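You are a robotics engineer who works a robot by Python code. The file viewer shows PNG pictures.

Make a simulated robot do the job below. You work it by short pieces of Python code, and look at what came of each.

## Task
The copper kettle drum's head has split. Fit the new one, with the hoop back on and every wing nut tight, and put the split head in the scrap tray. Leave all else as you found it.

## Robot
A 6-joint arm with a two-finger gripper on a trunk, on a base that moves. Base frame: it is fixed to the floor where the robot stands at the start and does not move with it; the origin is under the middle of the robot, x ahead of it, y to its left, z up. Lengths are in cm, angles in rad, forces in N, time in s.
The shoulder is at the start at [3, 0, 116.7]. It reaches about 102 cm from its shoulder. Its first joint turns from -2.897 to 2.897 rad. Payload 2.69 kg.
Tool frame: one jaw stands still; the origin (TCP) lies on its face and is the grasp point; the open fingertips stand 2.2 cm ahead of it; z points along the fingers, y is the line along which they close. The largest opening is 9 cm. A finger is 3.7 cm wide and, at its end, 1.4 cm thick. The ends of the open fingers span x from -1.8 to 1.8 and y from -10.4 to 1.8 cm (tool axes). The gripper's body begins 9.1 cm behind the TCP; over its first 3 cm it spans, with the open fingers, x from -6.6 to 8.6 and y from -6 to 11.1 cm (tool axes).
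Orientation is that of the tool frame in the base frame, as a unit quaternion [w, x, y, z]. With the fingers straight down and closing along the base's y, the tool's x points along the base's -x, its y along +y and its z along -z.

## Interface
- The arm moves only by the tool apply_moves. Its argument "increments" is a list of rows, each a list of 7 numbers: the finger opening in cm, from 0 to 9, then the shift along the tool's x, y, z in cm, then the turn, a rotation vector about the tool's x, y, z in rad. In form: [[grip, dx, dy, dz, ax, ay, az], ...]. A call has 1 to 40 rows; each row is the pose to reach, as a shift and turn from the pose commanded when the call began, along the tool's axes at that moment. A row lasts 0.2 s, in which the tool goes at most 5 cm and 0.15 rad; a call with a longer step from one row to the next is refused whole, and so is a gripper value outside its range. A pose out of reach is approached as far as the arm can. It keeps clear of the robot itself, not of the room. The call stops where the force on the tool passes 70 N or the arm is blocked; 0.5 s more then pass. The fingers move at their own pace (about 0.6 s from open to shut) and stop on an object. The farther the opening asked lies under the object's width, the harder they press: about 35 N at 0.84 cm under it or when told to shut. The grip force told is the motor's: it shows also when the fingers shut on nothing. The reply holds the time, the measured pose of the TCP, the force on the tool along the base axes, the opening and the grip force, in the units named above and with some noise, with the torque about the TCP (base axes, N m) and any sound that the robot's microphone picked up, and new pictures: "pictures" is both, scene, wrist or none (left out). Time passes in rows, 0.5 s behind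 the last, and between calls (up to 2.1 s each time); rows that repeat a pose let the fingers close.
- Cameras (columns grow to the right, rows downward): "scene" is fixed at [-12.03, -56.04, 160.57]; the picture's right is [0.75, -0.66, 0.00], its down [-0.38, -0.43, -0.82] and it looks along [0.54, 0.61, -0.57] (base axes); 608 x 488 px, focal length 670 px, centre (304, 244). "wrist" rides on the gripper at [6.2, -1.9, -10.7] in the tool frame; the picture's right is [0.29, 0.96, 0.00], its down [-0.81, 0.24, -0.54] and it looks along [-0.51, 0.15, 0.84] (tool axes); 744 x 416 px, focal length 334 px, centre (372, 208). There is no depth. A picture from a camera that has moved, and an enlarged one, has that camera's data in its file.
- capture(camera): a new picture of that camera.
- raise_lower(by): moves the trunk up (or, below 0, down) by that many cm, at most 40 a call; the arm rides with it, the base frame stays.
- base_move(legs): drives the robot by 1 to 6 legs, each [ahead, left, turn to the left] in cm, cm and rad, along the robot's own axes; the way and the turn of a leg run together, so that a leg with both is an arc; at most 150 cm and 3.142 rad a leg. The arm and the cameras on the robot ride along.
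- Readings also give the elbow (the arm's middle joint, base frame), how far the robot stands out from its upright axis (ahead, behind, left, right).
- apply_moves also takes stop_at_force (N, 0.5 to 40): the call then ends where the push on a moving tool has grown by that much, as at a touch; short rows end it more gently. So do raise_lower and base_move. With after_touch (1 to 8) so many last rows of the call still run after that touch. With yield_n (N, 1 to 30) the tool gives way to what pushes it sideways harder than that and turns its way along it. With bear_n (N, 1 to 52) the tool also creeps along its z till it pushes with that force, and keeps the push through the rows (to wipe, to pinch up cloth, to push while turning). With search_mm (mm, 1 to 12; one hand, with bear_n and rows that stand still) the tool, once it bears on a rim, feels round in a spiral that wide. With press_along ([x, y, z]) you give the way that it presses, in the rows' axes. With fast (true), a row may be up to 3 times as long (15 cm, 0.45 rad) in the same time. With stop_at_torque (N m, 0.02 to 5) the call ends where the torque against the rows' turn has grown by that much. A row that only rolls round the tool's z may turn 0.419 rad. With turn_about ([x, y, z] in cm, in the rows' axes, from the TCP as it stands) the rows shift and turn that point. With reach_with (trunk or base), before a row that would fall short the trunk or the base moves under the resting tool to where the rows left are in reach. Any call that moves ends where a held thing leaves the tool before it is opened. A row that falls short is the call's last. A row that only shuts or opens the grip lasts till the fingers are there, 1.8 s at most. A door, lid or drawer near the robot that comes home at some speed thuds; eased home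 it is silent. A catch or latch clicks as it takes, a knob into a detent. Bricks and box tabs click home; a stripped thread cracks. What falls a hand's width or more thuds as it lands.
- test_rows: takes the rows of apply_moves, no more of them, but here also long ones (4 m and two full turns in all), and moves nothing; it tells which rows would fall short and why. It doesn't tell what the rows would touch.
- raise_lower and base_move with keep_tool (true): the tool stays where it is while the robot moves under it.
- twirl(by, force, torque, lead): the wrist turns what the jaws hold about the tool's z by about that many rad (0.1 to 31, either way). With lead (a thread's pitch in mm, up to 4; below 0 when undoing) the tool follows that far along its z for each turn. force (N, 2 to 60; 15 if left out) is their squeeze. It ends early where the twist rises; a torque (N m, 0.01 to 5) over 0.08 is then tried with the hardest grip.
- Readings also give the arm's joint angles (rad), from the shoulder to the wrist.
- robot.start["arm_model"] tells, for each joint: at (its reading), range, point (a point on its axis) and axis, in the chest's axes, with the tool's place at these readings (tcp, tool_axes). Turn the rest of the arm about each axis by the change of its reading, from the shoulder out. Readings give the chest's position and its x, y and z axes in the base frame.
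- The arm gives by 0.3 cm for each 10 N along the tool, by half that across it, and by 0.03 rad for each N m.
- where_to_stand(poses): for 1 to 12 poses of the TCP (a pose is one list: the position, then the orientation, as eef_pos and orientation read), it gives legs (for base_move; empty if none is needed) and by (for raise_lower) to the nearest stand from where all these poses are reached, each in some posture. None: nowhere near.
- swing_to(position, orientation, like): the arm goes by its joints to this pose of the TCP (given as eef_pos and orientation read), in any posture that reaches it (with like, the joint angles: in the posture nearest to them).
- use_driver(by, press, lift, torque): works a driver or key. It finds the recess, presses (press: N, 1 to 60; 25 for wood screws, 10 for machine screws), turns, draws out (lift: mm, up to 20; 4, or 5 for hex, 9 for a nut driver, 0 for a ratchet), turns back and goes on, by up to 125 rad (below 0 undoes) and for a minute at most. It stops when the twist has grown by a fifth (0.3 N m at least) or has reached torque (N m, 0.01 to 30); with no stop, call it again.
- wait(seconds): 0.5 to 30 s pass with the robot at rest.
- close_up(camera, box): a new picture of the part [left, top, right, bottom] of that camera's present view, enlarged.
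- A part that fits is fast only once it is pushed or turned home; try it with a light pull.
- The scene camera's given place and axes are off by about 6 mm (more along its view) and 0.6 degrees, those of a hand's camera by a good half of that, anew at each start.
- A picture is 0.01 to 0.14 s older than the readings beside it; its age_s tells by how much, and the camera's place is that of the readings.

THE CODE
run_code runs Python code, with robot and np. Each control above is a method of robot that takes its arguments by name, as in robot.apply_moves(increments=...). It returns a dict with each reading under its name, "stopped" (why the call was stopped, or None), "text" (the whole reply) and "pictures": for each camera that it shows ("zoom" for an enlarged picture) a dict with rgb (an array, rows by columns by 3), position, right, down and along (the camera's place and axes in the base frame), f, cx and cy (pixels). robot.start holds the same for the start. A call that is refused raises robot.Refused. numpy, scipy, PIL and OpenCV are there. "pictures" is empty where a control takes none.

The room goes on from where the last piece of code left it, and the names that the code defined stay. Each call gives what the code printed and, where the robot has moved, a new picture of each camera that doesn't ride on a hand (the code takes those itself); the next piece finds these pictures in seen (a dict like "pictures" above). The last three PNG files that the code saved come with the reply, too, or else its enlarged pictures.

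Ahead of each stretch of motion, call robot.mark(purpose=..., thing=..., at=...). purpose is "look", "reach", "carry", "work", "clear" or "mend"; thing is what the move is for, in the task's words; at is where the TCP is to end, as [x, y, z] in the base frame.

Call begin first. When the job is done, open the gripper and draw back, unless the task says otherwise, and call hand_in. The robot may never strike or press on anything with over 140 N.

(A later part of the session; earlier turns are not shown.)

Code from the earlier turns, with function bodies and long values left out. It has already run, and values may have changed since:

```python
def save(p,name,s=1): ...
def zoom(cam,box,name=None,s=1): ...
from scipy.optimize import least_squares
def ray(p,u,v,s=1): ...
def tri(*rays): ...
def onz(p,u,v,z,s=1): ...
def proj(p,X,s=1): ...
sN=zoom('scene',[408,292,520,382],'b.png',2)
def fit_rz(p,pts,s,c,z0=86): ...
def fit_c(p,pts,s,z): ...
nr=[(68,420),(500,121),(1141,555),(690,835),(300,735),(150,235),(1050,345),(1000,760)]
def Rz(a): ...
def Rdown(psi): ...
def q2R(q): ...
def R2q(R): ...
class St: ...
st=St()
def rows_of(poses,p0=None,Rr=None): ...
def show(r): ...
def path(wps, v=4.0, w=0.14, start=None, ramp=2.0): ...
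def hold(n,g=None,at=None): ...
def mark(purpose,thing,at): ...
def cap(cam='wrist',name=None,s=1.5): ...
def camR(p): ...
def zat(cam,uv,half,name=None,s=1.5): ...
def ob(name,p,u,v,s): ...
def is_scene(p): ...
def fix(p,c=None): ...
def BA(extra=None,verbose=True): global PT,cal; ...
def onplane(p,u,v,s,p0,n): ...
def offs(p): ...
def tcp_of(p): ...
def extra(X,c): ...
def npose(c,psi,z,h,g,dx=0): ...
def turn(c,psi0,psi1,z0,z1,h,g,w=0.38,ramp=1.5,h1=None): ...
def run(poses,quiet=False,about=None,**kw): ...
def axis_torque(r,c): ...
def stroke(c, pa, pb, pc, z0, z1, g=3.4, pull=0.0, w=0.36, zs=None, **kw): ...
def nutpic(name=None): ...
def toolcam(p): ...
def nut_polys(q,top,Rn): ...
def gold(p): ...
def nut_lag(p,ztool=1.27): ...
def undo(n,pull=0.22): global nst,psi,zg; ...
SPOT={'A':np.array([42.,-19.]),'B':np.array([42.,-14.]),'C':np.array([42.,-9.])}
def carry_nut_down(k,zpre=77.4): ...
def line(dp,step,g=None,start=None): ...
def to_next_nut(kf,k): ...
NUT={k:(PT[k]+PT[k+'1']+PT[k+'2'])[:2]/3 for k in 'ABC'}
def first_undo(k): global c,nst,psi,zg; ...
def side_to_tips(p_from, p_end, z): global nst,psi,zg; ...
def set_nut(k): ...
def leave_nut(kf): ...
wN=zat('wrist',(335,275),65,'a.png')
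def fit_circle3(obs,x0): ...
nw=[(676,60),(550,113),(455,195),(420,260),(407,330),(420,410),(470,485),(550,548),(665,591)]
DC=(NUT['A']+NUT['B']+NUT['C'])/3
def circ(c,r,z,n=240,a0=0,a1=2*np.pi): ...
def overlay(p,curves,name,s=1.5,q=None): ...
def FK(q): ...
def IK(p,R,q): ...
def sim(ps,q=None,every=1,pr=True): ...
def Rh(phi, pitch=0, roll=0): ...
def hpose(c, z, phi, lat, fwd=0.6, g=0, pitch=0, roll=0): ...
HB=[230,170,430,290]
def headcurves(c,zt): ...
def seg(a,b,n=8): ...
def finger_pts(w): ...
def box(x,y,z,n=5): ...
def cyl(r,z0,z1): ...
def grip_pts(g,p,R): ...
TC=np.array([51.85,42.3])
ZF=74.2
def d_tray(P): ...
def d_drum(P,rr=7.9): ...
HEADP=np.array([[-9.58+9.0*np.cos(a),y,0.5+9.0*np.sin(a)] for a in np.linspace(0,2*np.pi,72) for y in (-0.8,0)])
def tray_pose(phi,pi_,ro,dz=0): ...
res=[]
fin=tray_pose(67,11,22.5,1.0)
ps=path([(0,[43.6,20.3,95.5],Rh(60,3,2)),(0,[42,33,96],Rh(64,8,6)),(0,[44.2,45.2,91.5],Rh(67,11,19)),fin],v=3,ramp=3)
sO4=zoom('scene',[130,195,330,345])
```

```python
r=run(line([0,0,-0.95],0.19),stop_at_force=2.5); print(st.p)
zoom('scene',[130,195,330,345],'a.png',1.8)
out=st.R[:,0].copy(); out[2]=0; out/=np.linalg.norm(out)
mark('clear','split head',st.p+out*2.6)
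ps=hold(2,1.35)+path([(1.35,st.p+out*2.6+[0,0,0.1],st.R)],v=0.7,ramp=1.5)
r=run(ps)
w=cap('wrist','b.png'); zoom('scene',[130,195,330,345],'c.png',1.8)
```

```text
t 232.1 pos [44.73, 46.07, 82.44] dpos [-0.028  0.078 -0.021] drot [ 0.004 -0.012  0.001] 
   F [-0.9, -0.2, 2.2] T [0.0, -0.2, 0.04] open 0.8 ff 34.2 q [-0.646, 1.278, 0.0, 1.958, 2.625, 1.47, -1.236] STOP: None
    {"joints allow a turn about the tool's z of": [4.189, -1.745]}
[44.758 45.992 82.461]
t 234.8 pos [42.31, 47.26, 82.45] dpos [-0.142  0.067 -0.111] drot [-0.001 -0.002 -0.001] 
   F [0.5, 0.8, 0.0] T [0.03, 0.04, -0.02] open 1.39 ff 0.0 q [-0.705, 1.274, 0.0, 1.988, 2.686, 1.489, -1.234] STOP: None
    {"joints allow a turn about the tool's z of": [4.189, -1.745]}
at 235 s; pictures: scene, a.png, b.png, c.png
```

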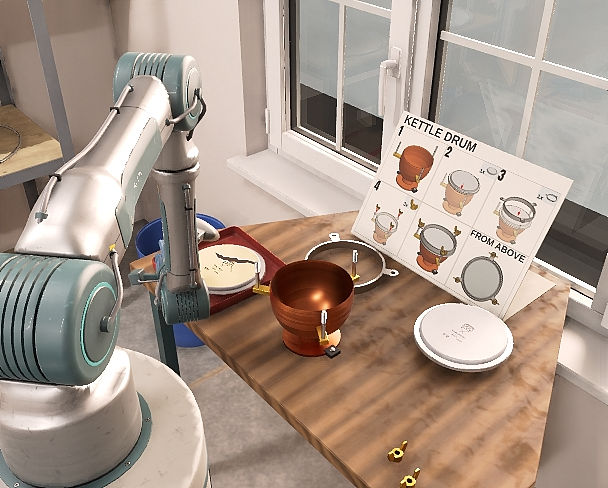

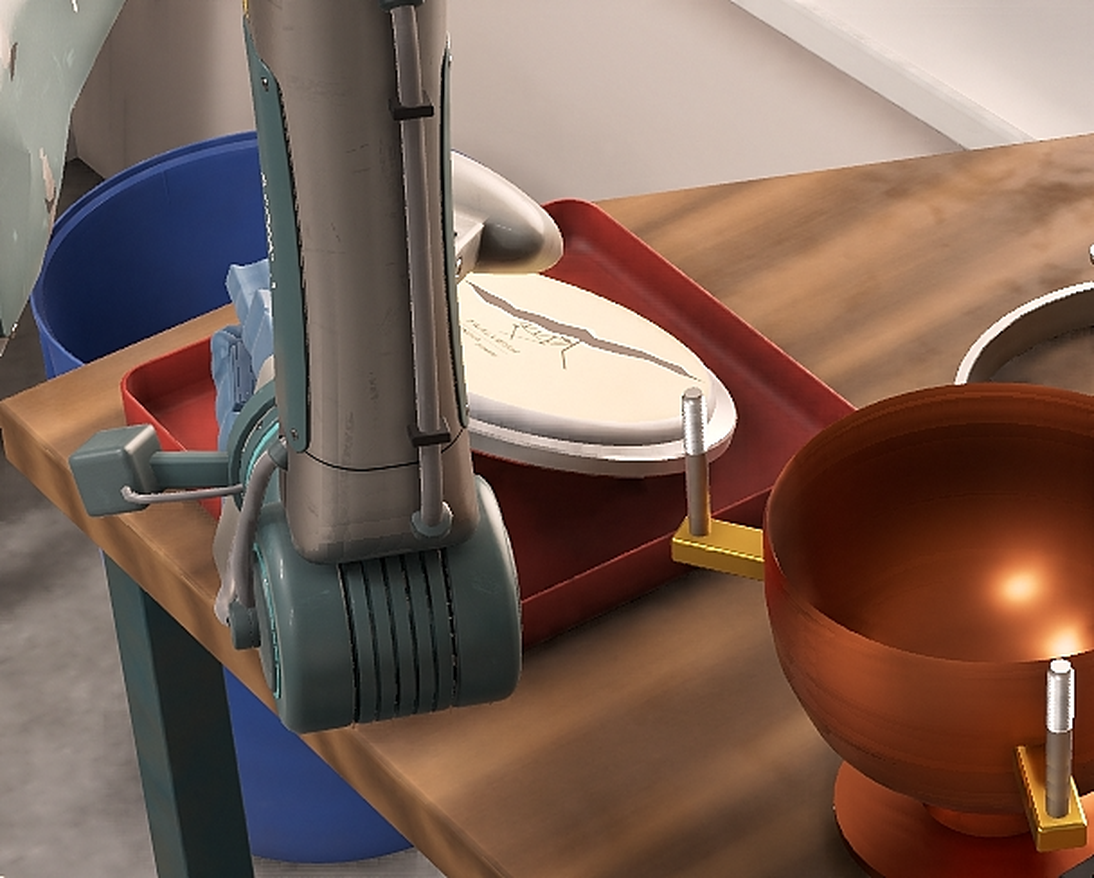

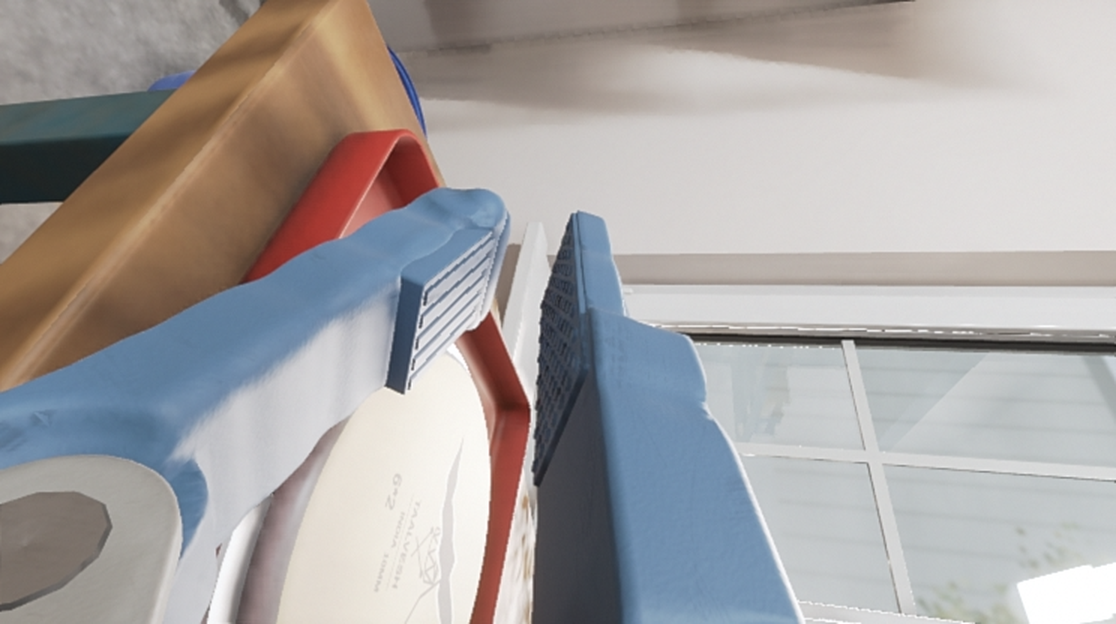

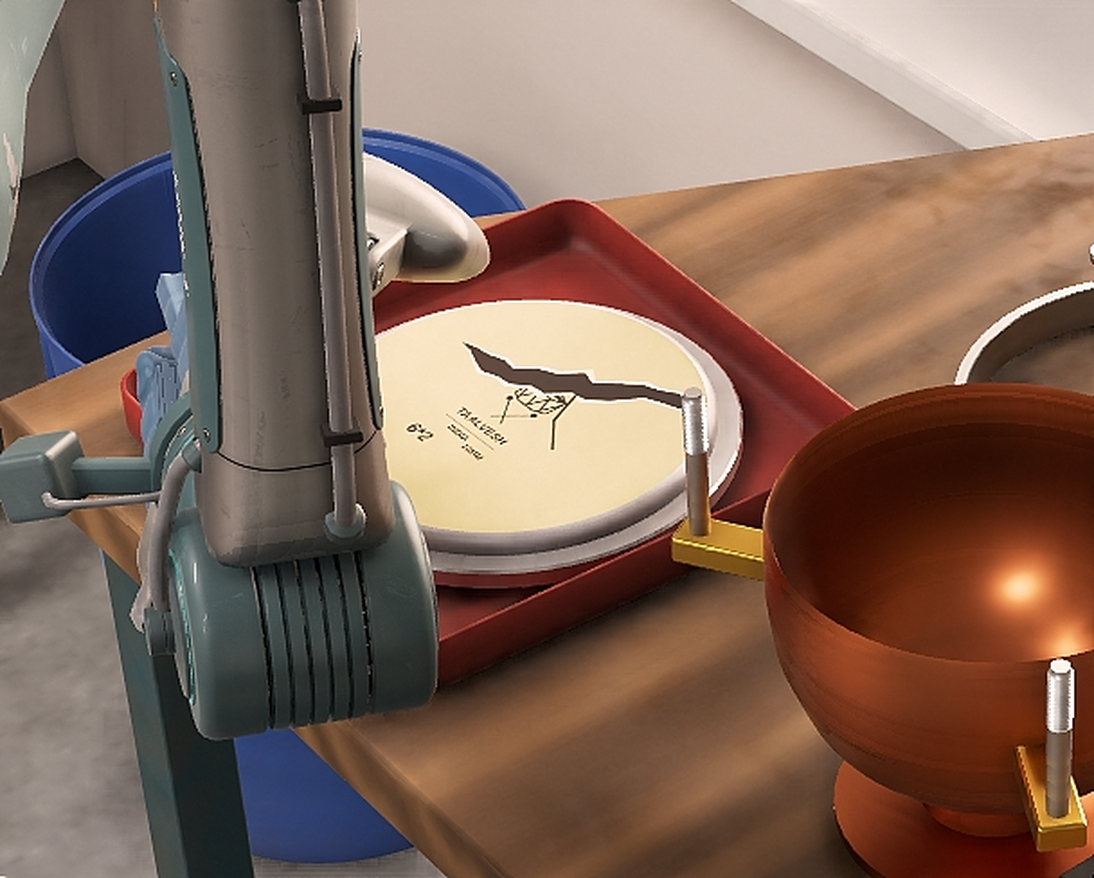

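```python
NC=np.array([72.16,-5.19]); PHN=68
def npk(lat,z,th,g,fwd=0.6,roll=0,c=None):
    c=NC if c is None else c
    Rf=Rh(PHN); return (g,np.r_[c,z]-Rf@np.array([-lat,0,fwd]),Rh(PHN,th,roll))
pre=npk(12.0,79.0,20,2.1)
ps=path([(2.1,[42.5,42,93],Rh(67,14,15)),(2.1,[47,26,98],Rh(68,17,8)),(2.1,[59,1.5,95.5],Rh(68,20,0)),(2.1,pre[1]+[0,0,8],pre[2]),pre],v=4,ramp=2.5)
NP=np.array([[*SPOT[k],75.5] for k in 'ABC'])
cl=np.array([[d_drum(grip_pts(*x)).min(),d_tray(grip_pts(*x)).min(),np.linalg.norm(grip_pts(*x)[:,None]-NP,axis=2).min()-2.3] for x in ps]); print(cl.T)
txt=robot.test_rows(increments=rows_of(ps))['text']; print(txt)
assert cl[:,0].min()>2.5 and cl[:,2].min()>1.5 and 'every row' in txt
mark('reach','new head',npk(9.55,78.1,20,0)[1])
r=run(ps)
wNf=cap('wrist'); t,R=tcp_of(wNf); print(t-st.p)
overlay(wNf,headcurves(NC,77.05),'a.png')
wNz=zoom('wrist',HB); overlay(wNz,headcurves(NC,77.05),'b.png')
zoom('scene',[140,205,310,335],'c.png',1.8)
```

```text
[[ 6.659  6.407  6.876  6.795  6.541  6.495  6.274  4.826  4.267  4.866  5.646  4.91   4.67   5.424  5.67   6.984  7.535  7.408  7.157  7.157  7.157
   7.157]
 [ 1.63   3.864  7.459 10.703 12.946 14.523 15.517 16.632 17.9   19.196 19.104 18.943 18.708 18.374 17.888 17.155 14.812 11.189  7.38   3.542  1.239
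   0.471]
 [31.629 31.877 32.263 32.277 31.383 30.051 28.604 27.12  25.709 24.252 22.927 21.48  20.221 19.371 19.005 18.144 16.099 13.144  9.554  6.043  4.119
   3.539]]
every row is in reach
t 240.4 pos [60.6, -1.18, 78.96] dpos [-0.209  0.071 -0.04 ] drot [ 0.003 -0.002 -0.   ] 
   F [0.7, -0.7, -0.1] T [0.0, -0.01, -0.02] open 2.11 ff 0.1 q [0.421, 1.33, 0.0, 1.557, 1.449, 1.246, -1.309] STOP: None
    {"joints allow a turn about the tool's z of": [4.189, -1.571]}
[-0.023  0.077 -0.036]
at 240 s; pictures: scene, a.png, b.png, c.png
```

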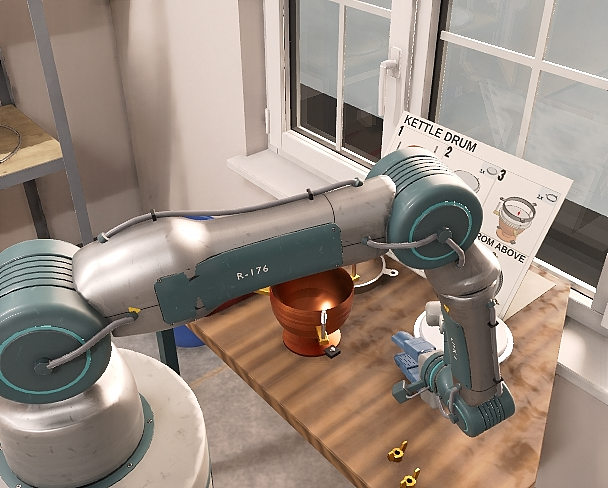

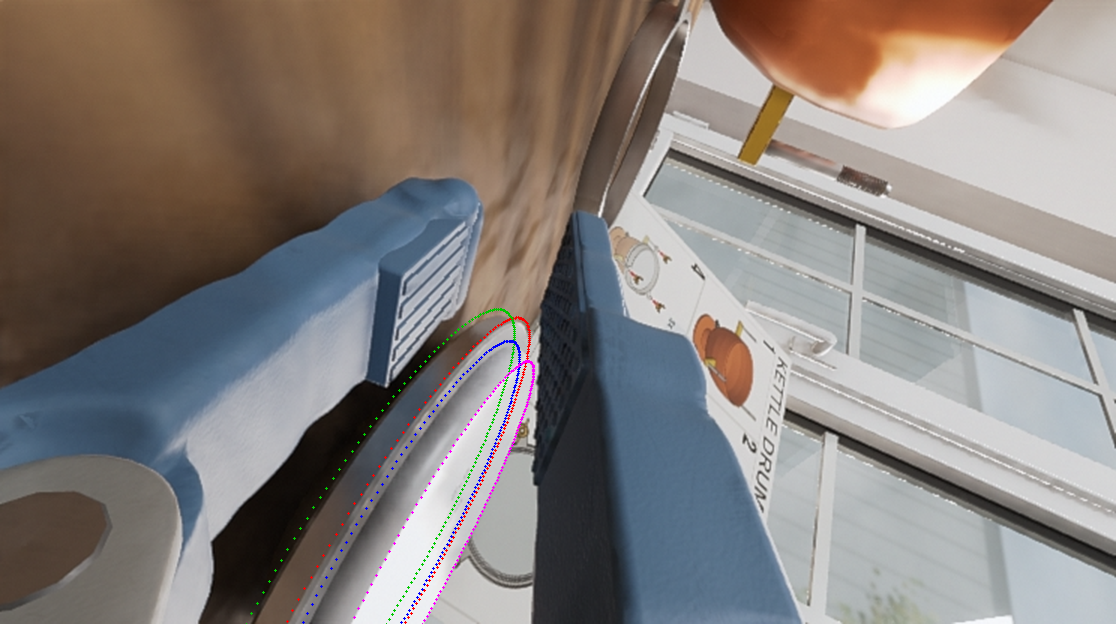

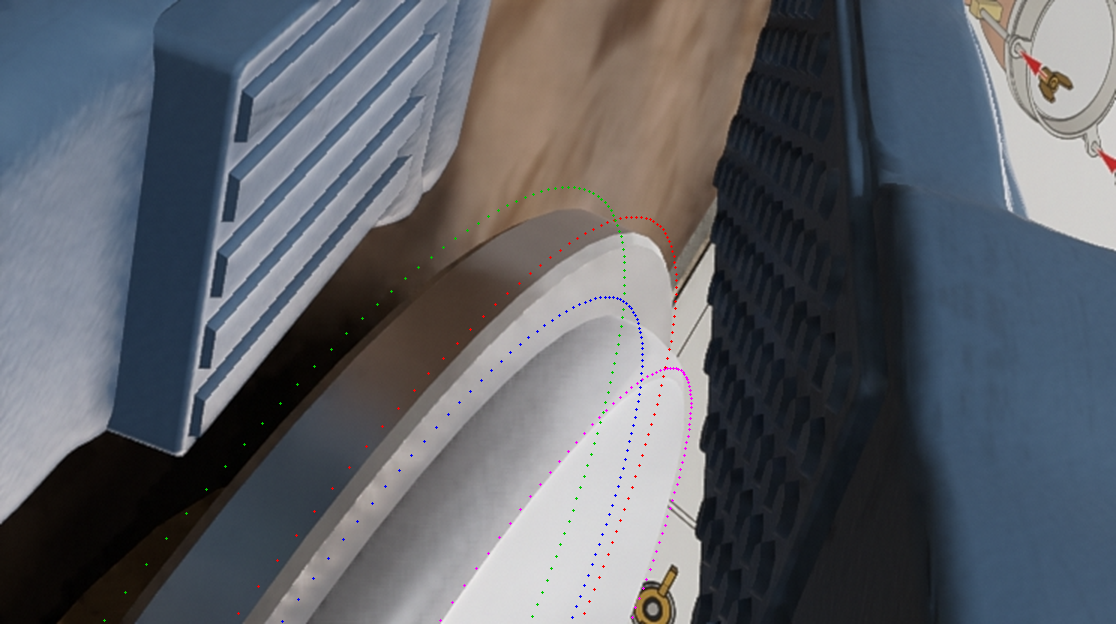

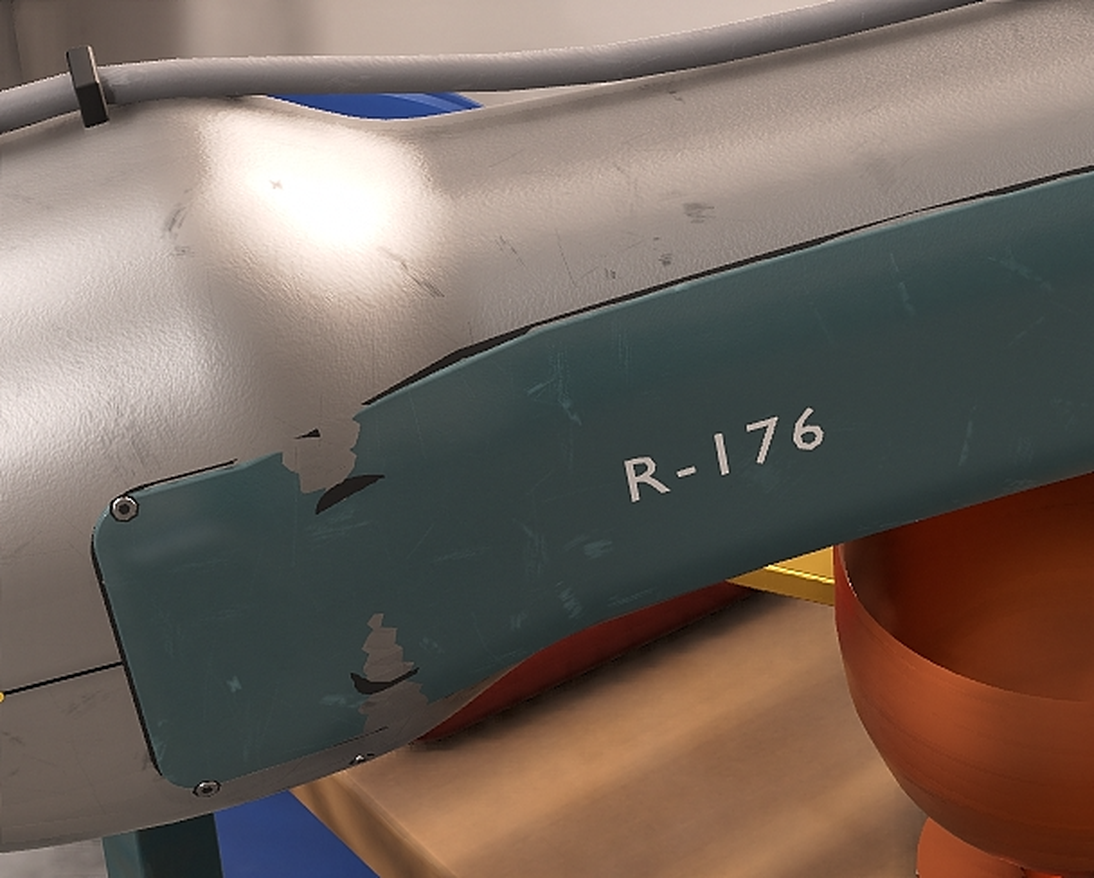

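```python
def fit_curves(q,s,sets,model,x0,prior=None):
    def f(x):
        res=[]
        for X,pts in zip(model(x),sets):
            U=proj(q,X[(X-q['position'])@q['along']>1],s)
            for pt in pts:
                d=U-np.array(pt); i=np.linalg.norm(d,axis=1).argmin(); j=i+1 if i+1<len(U) else i-1
                e=U[j]-U[i]; e/=np.linalg.norm(e)+1e-9; res.append(d[i][0]*e[1]-d[i][1]*e[0])
        if prior is not None: res+=list((x-np.array(x0))/np.array(prior)*2)
        return res
    r=least_squares(f,x0,diff_step=None,x_scale=0.1); return r.x,np.abs(r.fun).max()
bot=[(135,622),(230,490),(350,350),(470,252),(540,215),(575,209)]; top=[(250,622),(375,470),(480,335),(560,265),(610,237),(658,245),(671,290)]
x,e=fit_curves(fix(wNz),1.5,[bot,top],lambda x:[circ(x[:2],9.0,x[2]-0.7,1500),circ(x[:2],9.0,x[2]-0.1,1500)],[72.16,-5.19,77.1],[.4,.4,.4]); print(x,e)
NC2=x[:2]; ZR=x[2]
r=run(line([0,0,-1.2],0.12),stop_at_force=2.5); print(st.p)
G=finger_pts(2.1)@st.R.T+st.p; print('lowest',G[:,2].min(),'bulge top',G[:80,2].max())
wNz2=zoom('wrist',HB); overlay(wNz2,[circ(NC2,9.0,ZR-0.1),circ(NC2,9.0,ZR-0.7),G[::5]],'a.png')
w=cap('wrist'); im=(255*(np.asarray(w['rgb'])/255.)**0.5); save({'rgb':im},'b.png',1.5)
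zoom('scene',[370,300,480,400],'c.png',1.8)
```

```text
[71.478 -5.828 77.403] 14.121039197480632
t 242.9 pos [60.63, -1.19, 78.0] dpos [-0.056  0.112 -0.037] drot [-0.001  0.002 -0.001] 
   F [-0.5, 1.3, 3.1] T [0.04, 0.03, 0.02] open 1.99 ff 0.1 q [0.421, 1.353, 0.0, 1.536, 1.447, 1.246, -1.307] STOP: stopped in row 10: the force on the tool changed by as much as was asked; the commanded pose now lies on the row's line, as far along as the tool got
    {"joints allow a turn about the tool's z of": [4.189, -1.571], 'stopped in row 10': "the force on the tool changed by as much as was asked; the commanded pose now lies on the row's line, as far along as the tool got"}
[60.686 -1.302 78.037]
lowest 73.70117669300954 bulge top 75.82022391367799
at 243 s; pictures: scene, a.png, b.png, c.png
```

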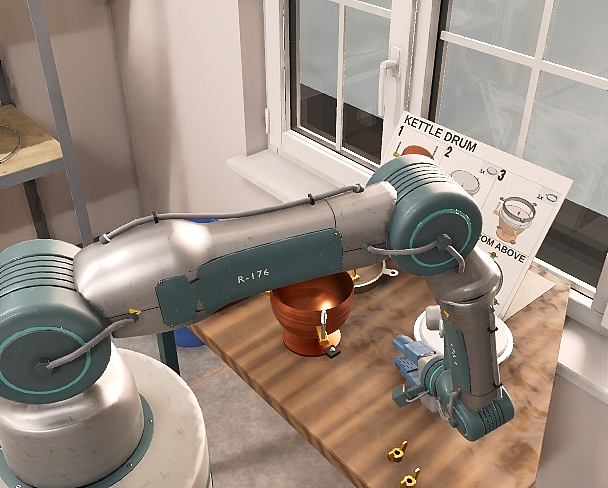

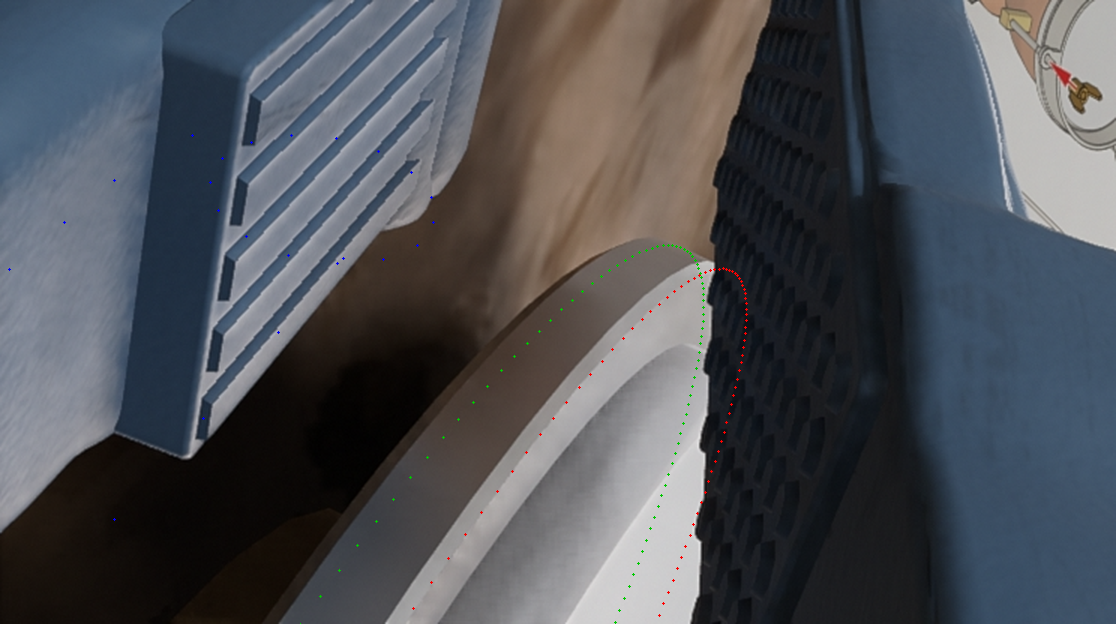

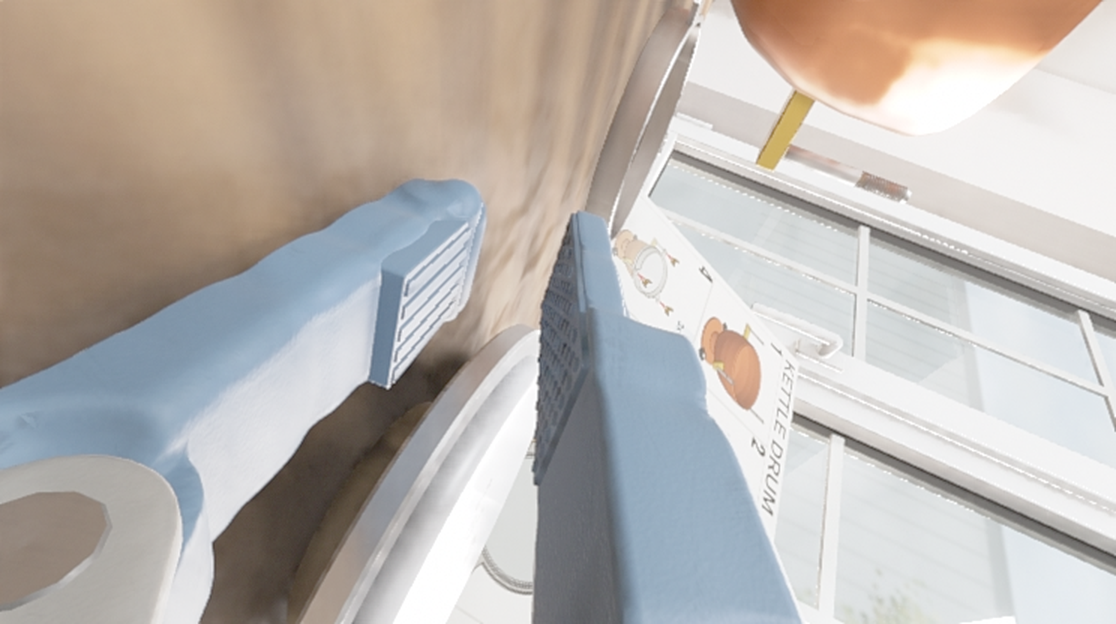

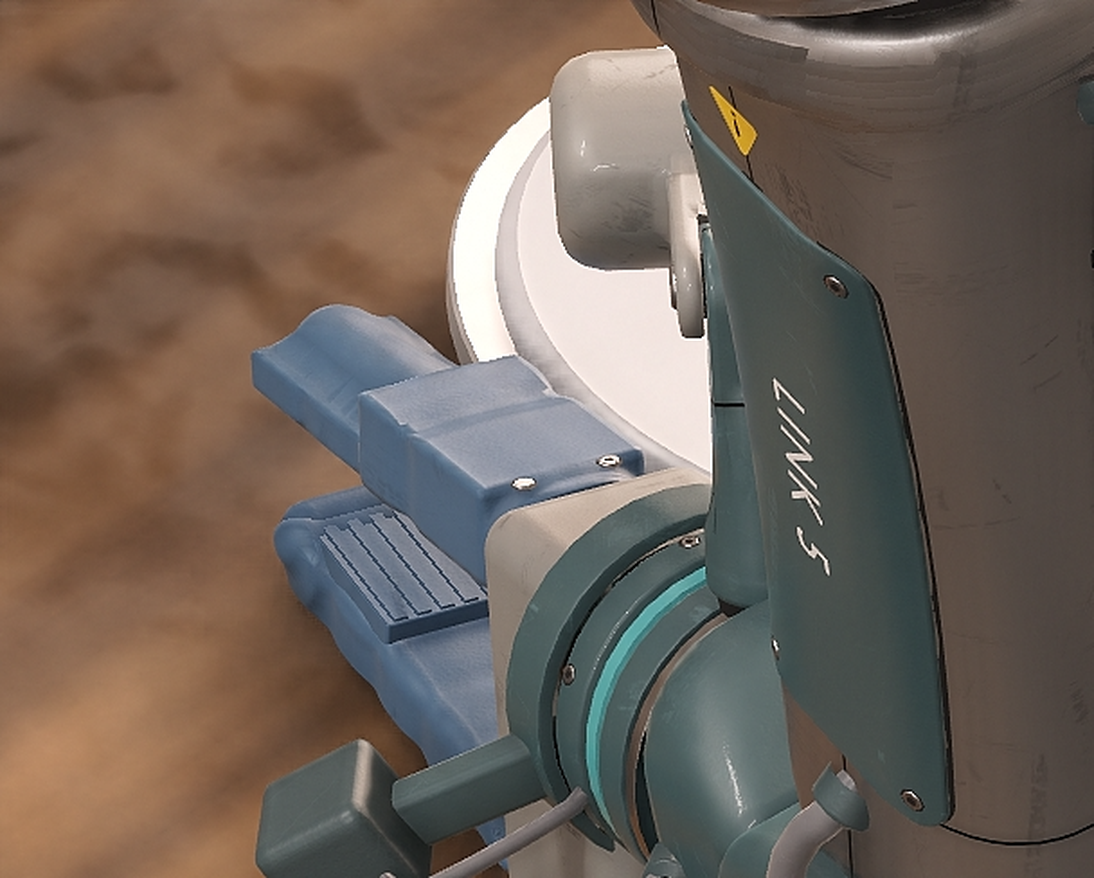

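```python
def ray_circle(o,d,c,r,z):
    X=circ(c,r,z,3000)-o; t=X@d; D=np.linalg.norm(X-np.outer(t,d),axis=1); return D.min()
bot2=[(278,622),(350,512),(450,388),(540,298),(600,257),(645,238)]; top2=[(385,622),(470,490),(560,372),(640,293),(690,264)]
RB=[ray(fix(wNz),*uv,1.5) for uv in bot]+[ray(fix(wNz2),*uv,1.5) for uv in bot2]
RT=[ray(fix(wNz),*uv,1.5) for uv in top]+[ray(fix(wNz2),*uv,1.5) for uv in top2]
RS=[ray(fix(wN),*uv,1.5) for uv in nw]+[ray(fix(sN),*uv,2) for uv in nr]
def f(x): return [ray_circle(*a,x[:2],x[4],x[3]) for a in RB]+[ray_circle(*a,x[:2],x[4],x[2]) for a in RT]+[0.25*ray_circle(*a,x[:2],x[4],x[2]) for a in RS]+[(x[4]-9)*0.5]
r=least_squares(f,[72.3,-5.2,77.0,76.4,9.0],diff_step=1e-4); print(r.x,r.fun)
NC2=r.x[:2]; ZR=r.x[2]+0.1
overlay(wNz2,[circ(NC2,r.x[4],r.x[2]),circ(NC2,r.x[4],r.x[3])],'a.png')
print('stand',[ (np.linalg.norm(onz(fix(w),u,v,73.75,1.5)[:2]-NC2)) for u,v in [(420,403),(380,445),(340,500),(305,560),(290,595)]])
t,R=tcp_of(wNz2); print(Rh(PHN).T@(np.r_[NC2,ZR]-t))
```

```text
[72.254 -5.244 77.022 76.321  8.945] [ 0.078  0.029  0.005  0.045  0.061  0.053  0.009  0.06   0.068  0.054  0.01   0.011  0.082  0.141  0.051  0.049  0.041  0.007  0.029  0.033  0.085
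  0.112  0.095  0.058  0.035  0.027  0.037  0.034  0.031  0.035  0.012  0.001  0.023  0.014  0.007  0.007  0.005  0.017  0.008  0.014  0.025 -0.028]
stand [np.float64(4.292189287378412), np.float64(3.5256039252547358), np.float64(3.4787375069851905), np.float64(3.940021369804835), np.float64(4.307887718148221)]
[-12.203  -0.915   0.678]
at 243 s; pictures: a.png
```

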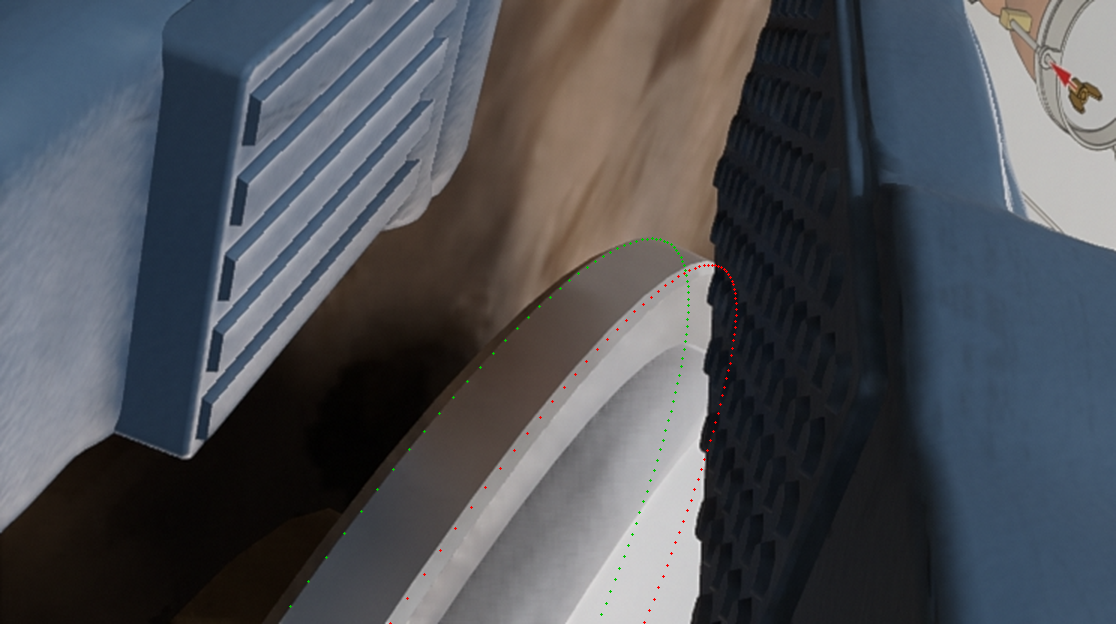

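```python
_,st.p,st.R=npk(12.0,78.02,20,2.1)
a=npk(11.6,78.42,20,2.4,c=NC2); b=npk(9.55,78.42,20,2.4,c=NC2)
r=run(path([a,b],v=0.4,ramp=1.5),stop_at_force=5)
wNz3=zoom('wrist',HB); overlay(wNz3,[circ(NC2,8.95,77.02),circ(NC2,8.95,76.32)],'a.png')
t,R=tcp_of(wNz3); print(Rh(PHN).T@(np.r_[NC2,ZR]-t))
sN3=zoom('scene',[370,300,480,400],'c.png',1.8)
```

```text
t 243.9 pos [60.66, -1.09, 78.22] dpos [-0.205  0.104  0.017] drot [ 0.     0.001 -0.002] 
   F [0.1, 1.0, 5.7] T [0.0, 0.02, 0.0] open 2.24 ff 0.0 q [0.421, 1.351, 0.0, 1.536, 1.447, 1.25, -1.304] STOP: stopped in row 2: the force on the tool changed by as much as was asked; the commanded pose now lies on the row's line, as far along as the tool got
    {"joints allow a turn about the tool's z of": [4.189, -1.571], 'stopped in row 2': "the force on the tool changed by as much as was asked; the commanded pose now lies on the row's line, as far along as the tool got"}
[-12.077  -1.081   0.511]
at 244 s; pictures: scene, a.png, c.png
```

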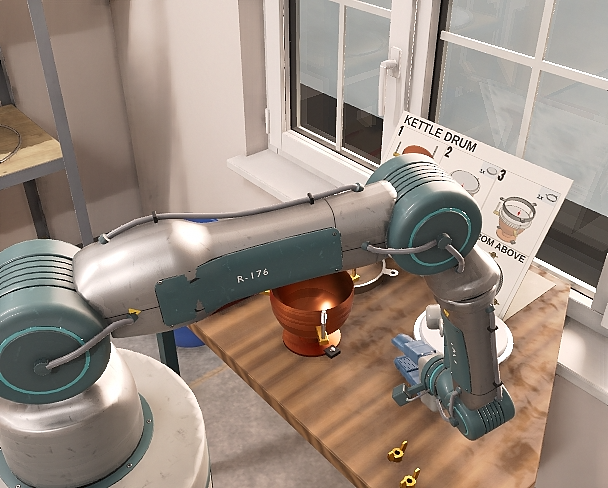

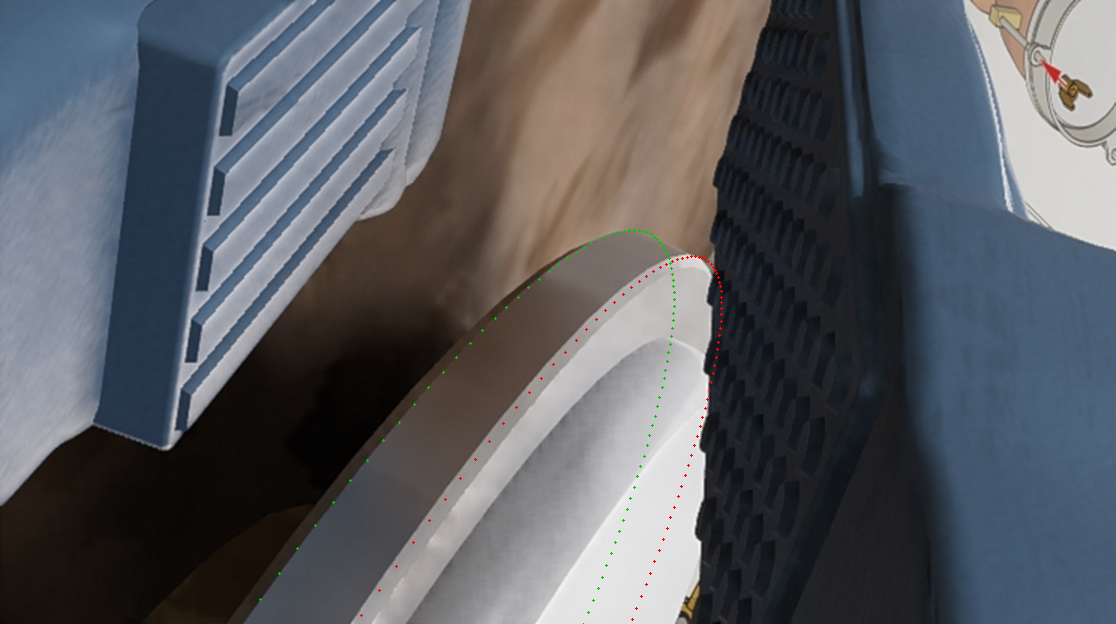

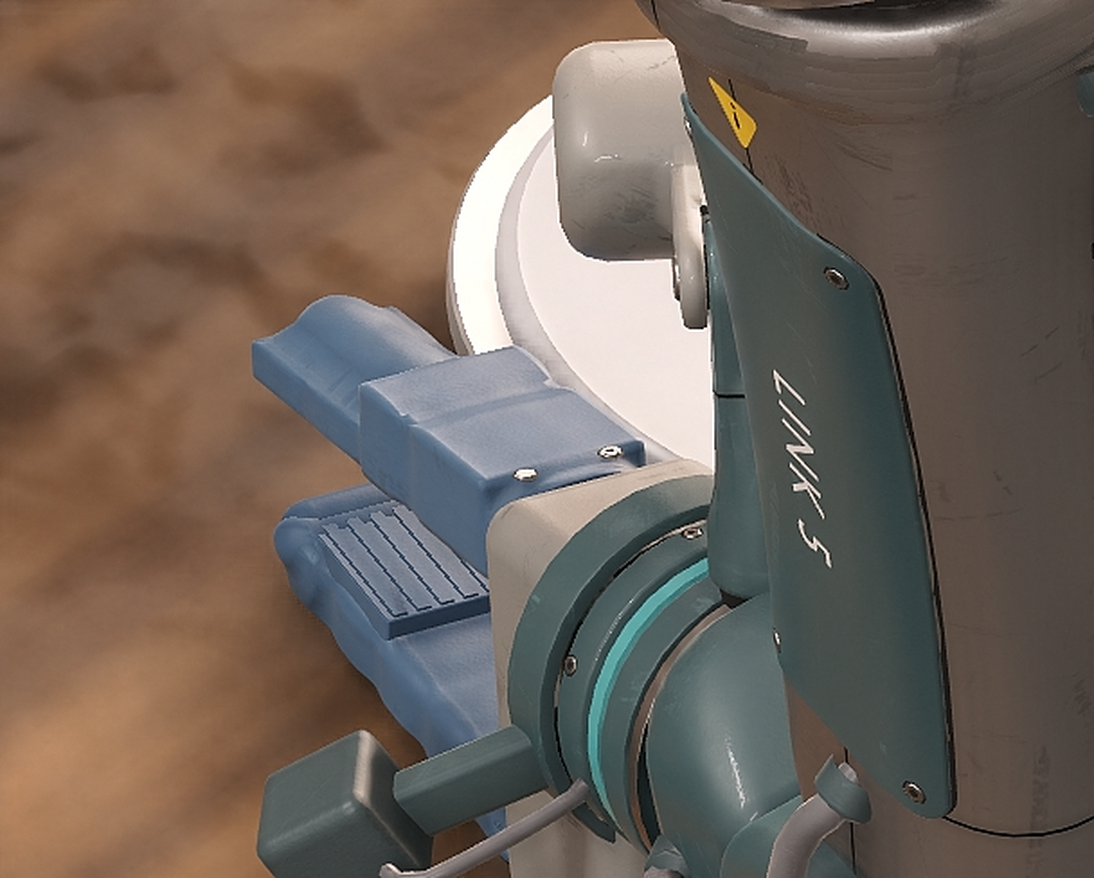

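```python
a0=npk(12.0,78.02,20,2.1); st.R=a0[2]; st.p=a0[1]+(a[1]-a0[1])*0.3
a=npk(11.5,78.5,20,2.4,c=NC2); b=npk(9.6,78.5,20,2.4,c=NC2)
r=run(path([a,b],v=0.4,ramp=1.5),stop_at_force=8)
wNz3=zoom('wrist',HB); overlay(wNz3,[circ(NC2,8.95,77.02),circ(NC2,8.95,76.32)],'a.png')
t,R=tcp_of(wNz3); print(Rh(PHN).T@(np.r_[NC2,ZR]-t))
sN3=zoom('scene',[370,300,480,400],'c.png',1.8)
```

```text
t 245.8 pos [62.86, -2.12, 78.37] dpos [-0.268  0.084 -0.13 ] drot [ 0.007 -0.003 -0.   ] 
   F [-0.8, 0.1, -0.2] T [0.0, -0.02, 0.0] open 2.39 ff 0.0 q [0.419, 1.367, 0.0, 1.456, 1.428, 1.257, -1.236] STOP: None
    {"joints allow a turn about the tool's z of": [4.189, -1.745]}
[-9.704 -1.416  0.564]
at 246 s; pictures: scene, a.png, c.png
```

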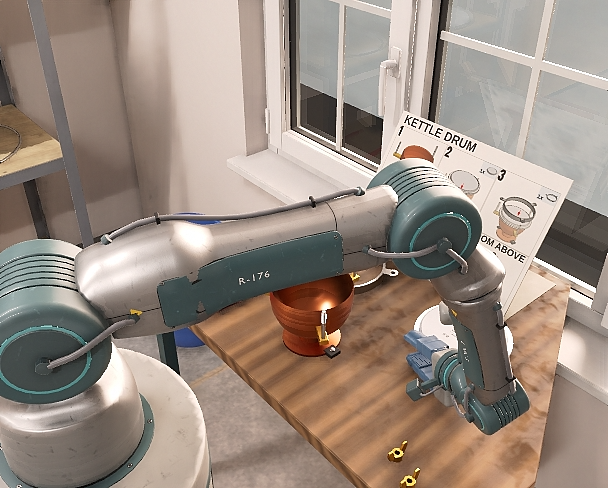

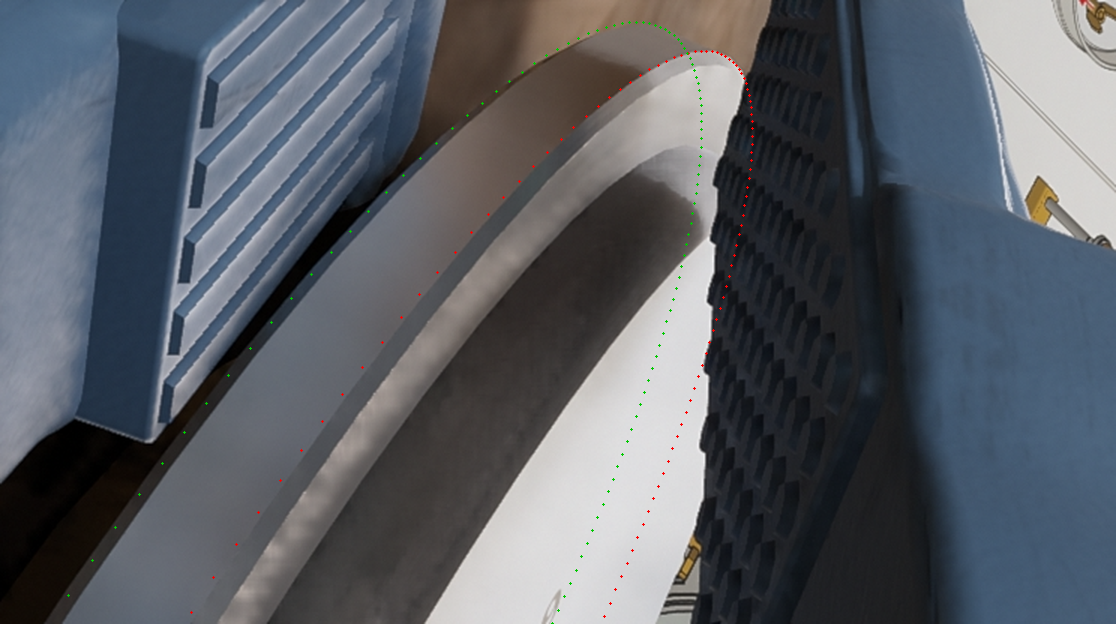

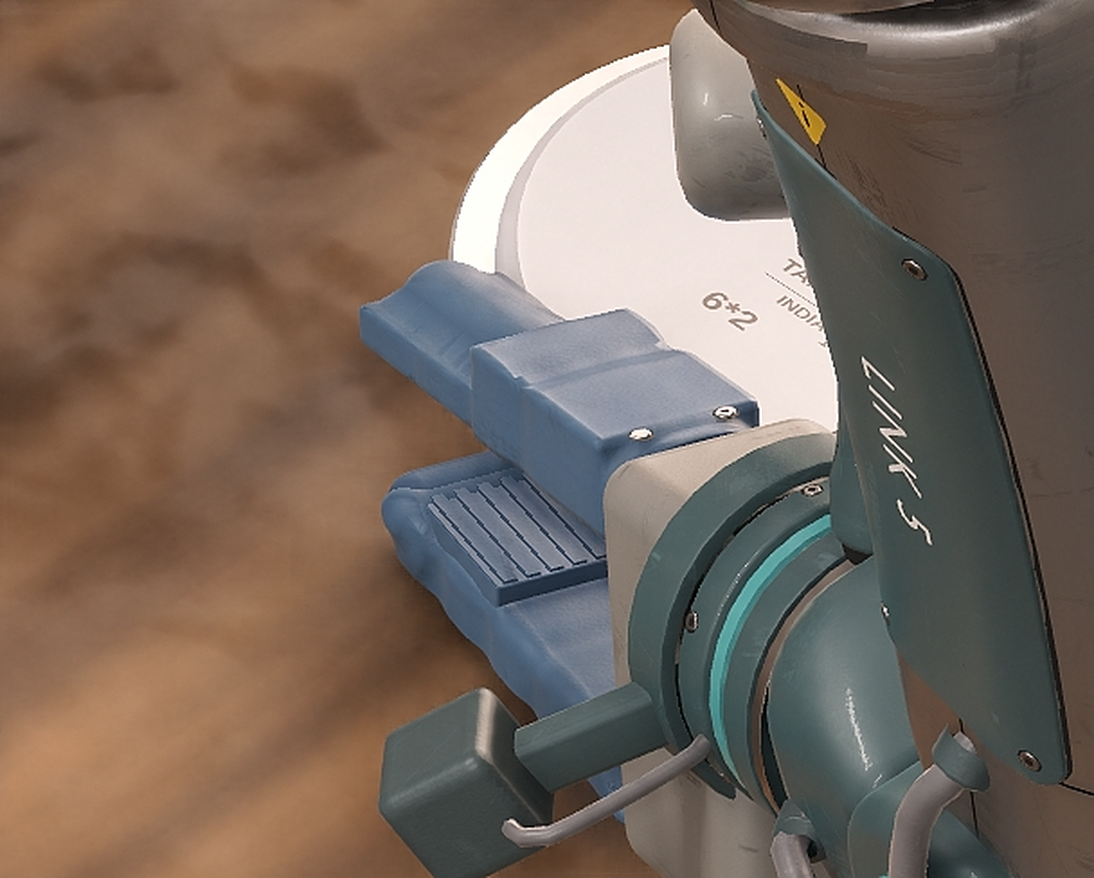

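```python
e=npk(9.55,79.35,9.5,1.7,fwd=0.85,roll=3,c=NC2)
ps=path([e],v=0.25,w=0.045,ramp=1.5)
ps=[(2.05 if i<2 else 1.7,p_,R_) for i,(g,p_,R_) in enumerate(ps)]
ps[-1]=(1.35,*ps[-1][1:])
print([round(grip_pts(*x)[:,2].min(),2) for x in ps])
r=run(ps+hold(2,0,e))
wNg=zoom('wrist',HB,'a.png',1.5)
sN4=zoom('scene',[370,280,530,410],'c.png',1.8)
```

```text
[np.float64(74.26), np.float64(74.38), np.float64(74.78), np.float64(74.57), np.float64(74.37), np.float64(74.31)]
t 248.1 pos [62.91, -2.41, 79.15] dpos [-0.171  0.044 -0.2  ] drot [ 0.004 -0.003  0.001] 
   F [0.7, -0.1, -0.1] T [0.01, 0.01, 0.0] open 0.72 ff 35.2 q [0.442, 1.45, 0.0, 1.372, 1.463, 1.438, -1.199] STOP: None
    {'mean force': [-0.02, 0.15, 0.05], "joints allow a turn about the tool's z of": [4.189, -1.745]}
at 248 s; pictures: scene, a.png, c.png
```

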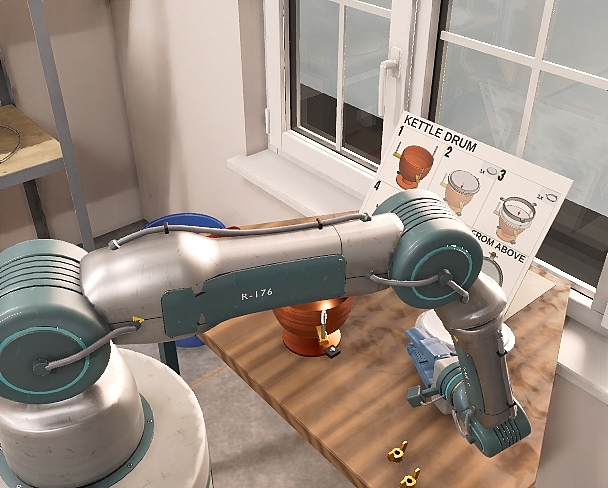

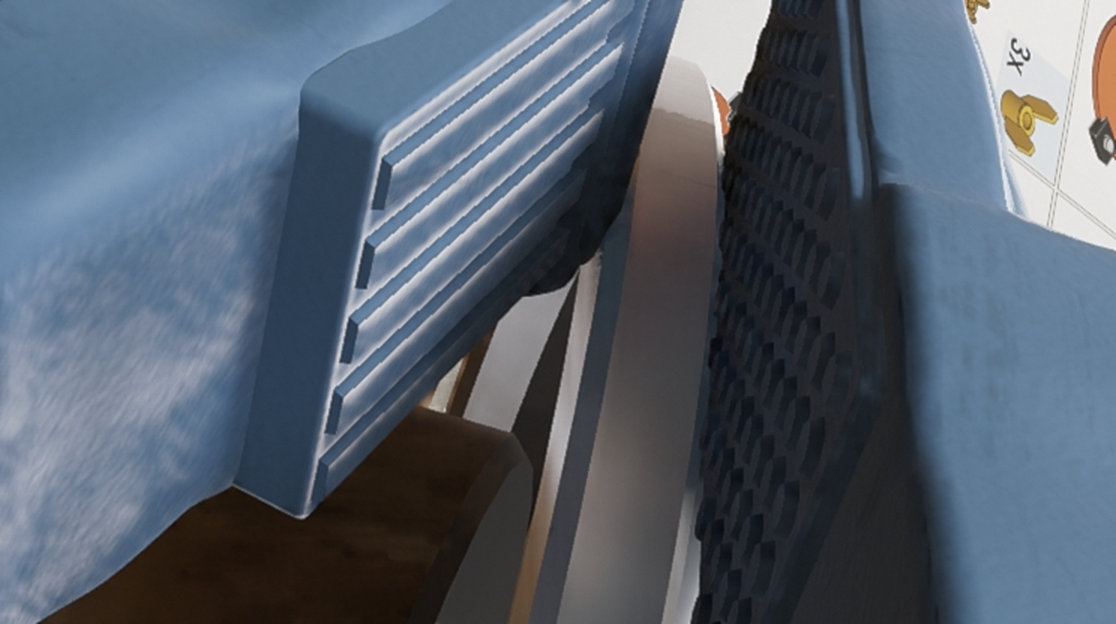

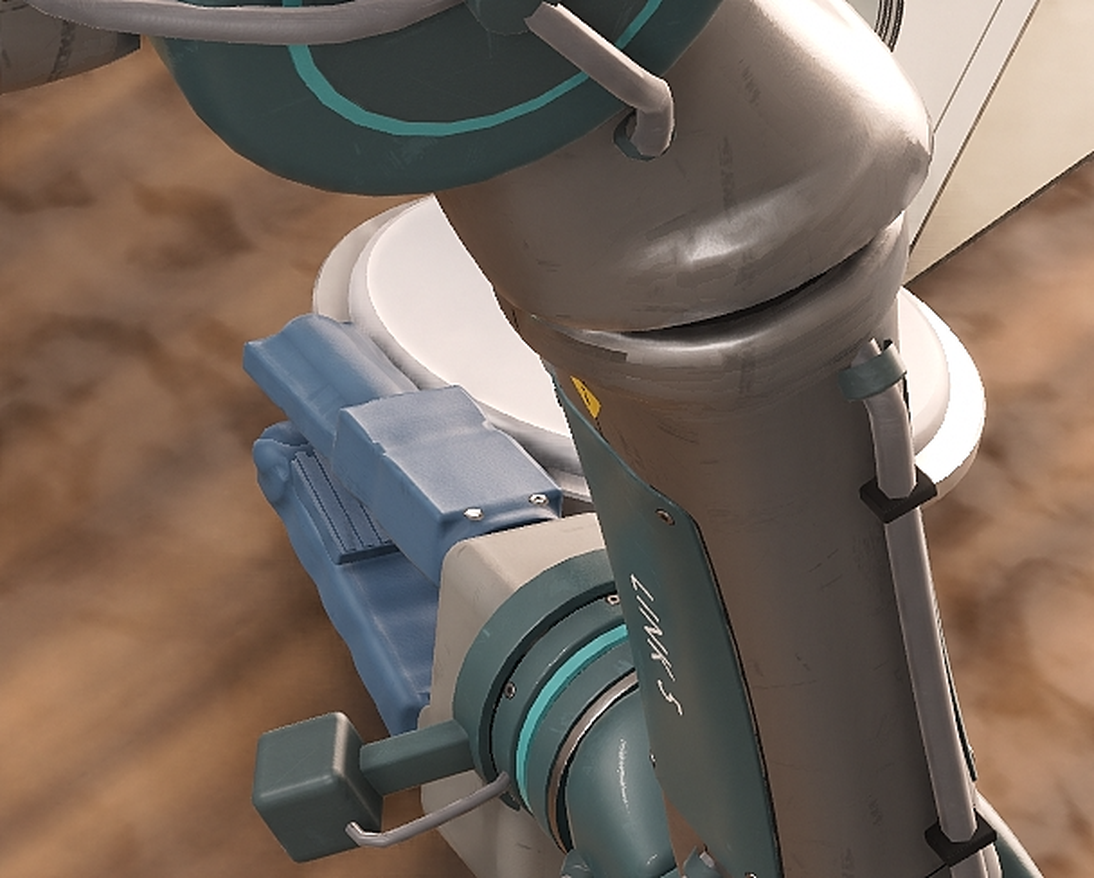

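```python
mark('carry','new head',hpose(DC,86.1,60,9.75)[1])
e2=npk(10.3,83.5,0,0,fwd=0.85,roll=0,c=NC2)
r=run(path([e2],v=1.2,w=0.05,ramp=2))
wNg2=zoom('wrist',HB,'a.png',1.5); wNg3=zoom('wrist',[100,150,570,416],'b.png',1.5)
sN5=zoom('scene',[370,260,530,400],'c.png',1.8)
```

```text
t 249.8 pos [62.1, -2.15, 83.42] dpos [-0.286  0.024 -0.08 ] drot [ 0.     0.001 -0.004] 
   F [-0.4, 0.3, 0.2] T [0.0, 0.04, 0.02] open 0.72 ff 34.8 q [0.45, 1.431, 0.0, 1.415, 1.511, 1.59, -1.281] STOP: None
    {"joints allow a turn about the tool's z of": [4.189, -1.745]}
at 250 s; pictures: scene, a.png, b.png, c.png
```

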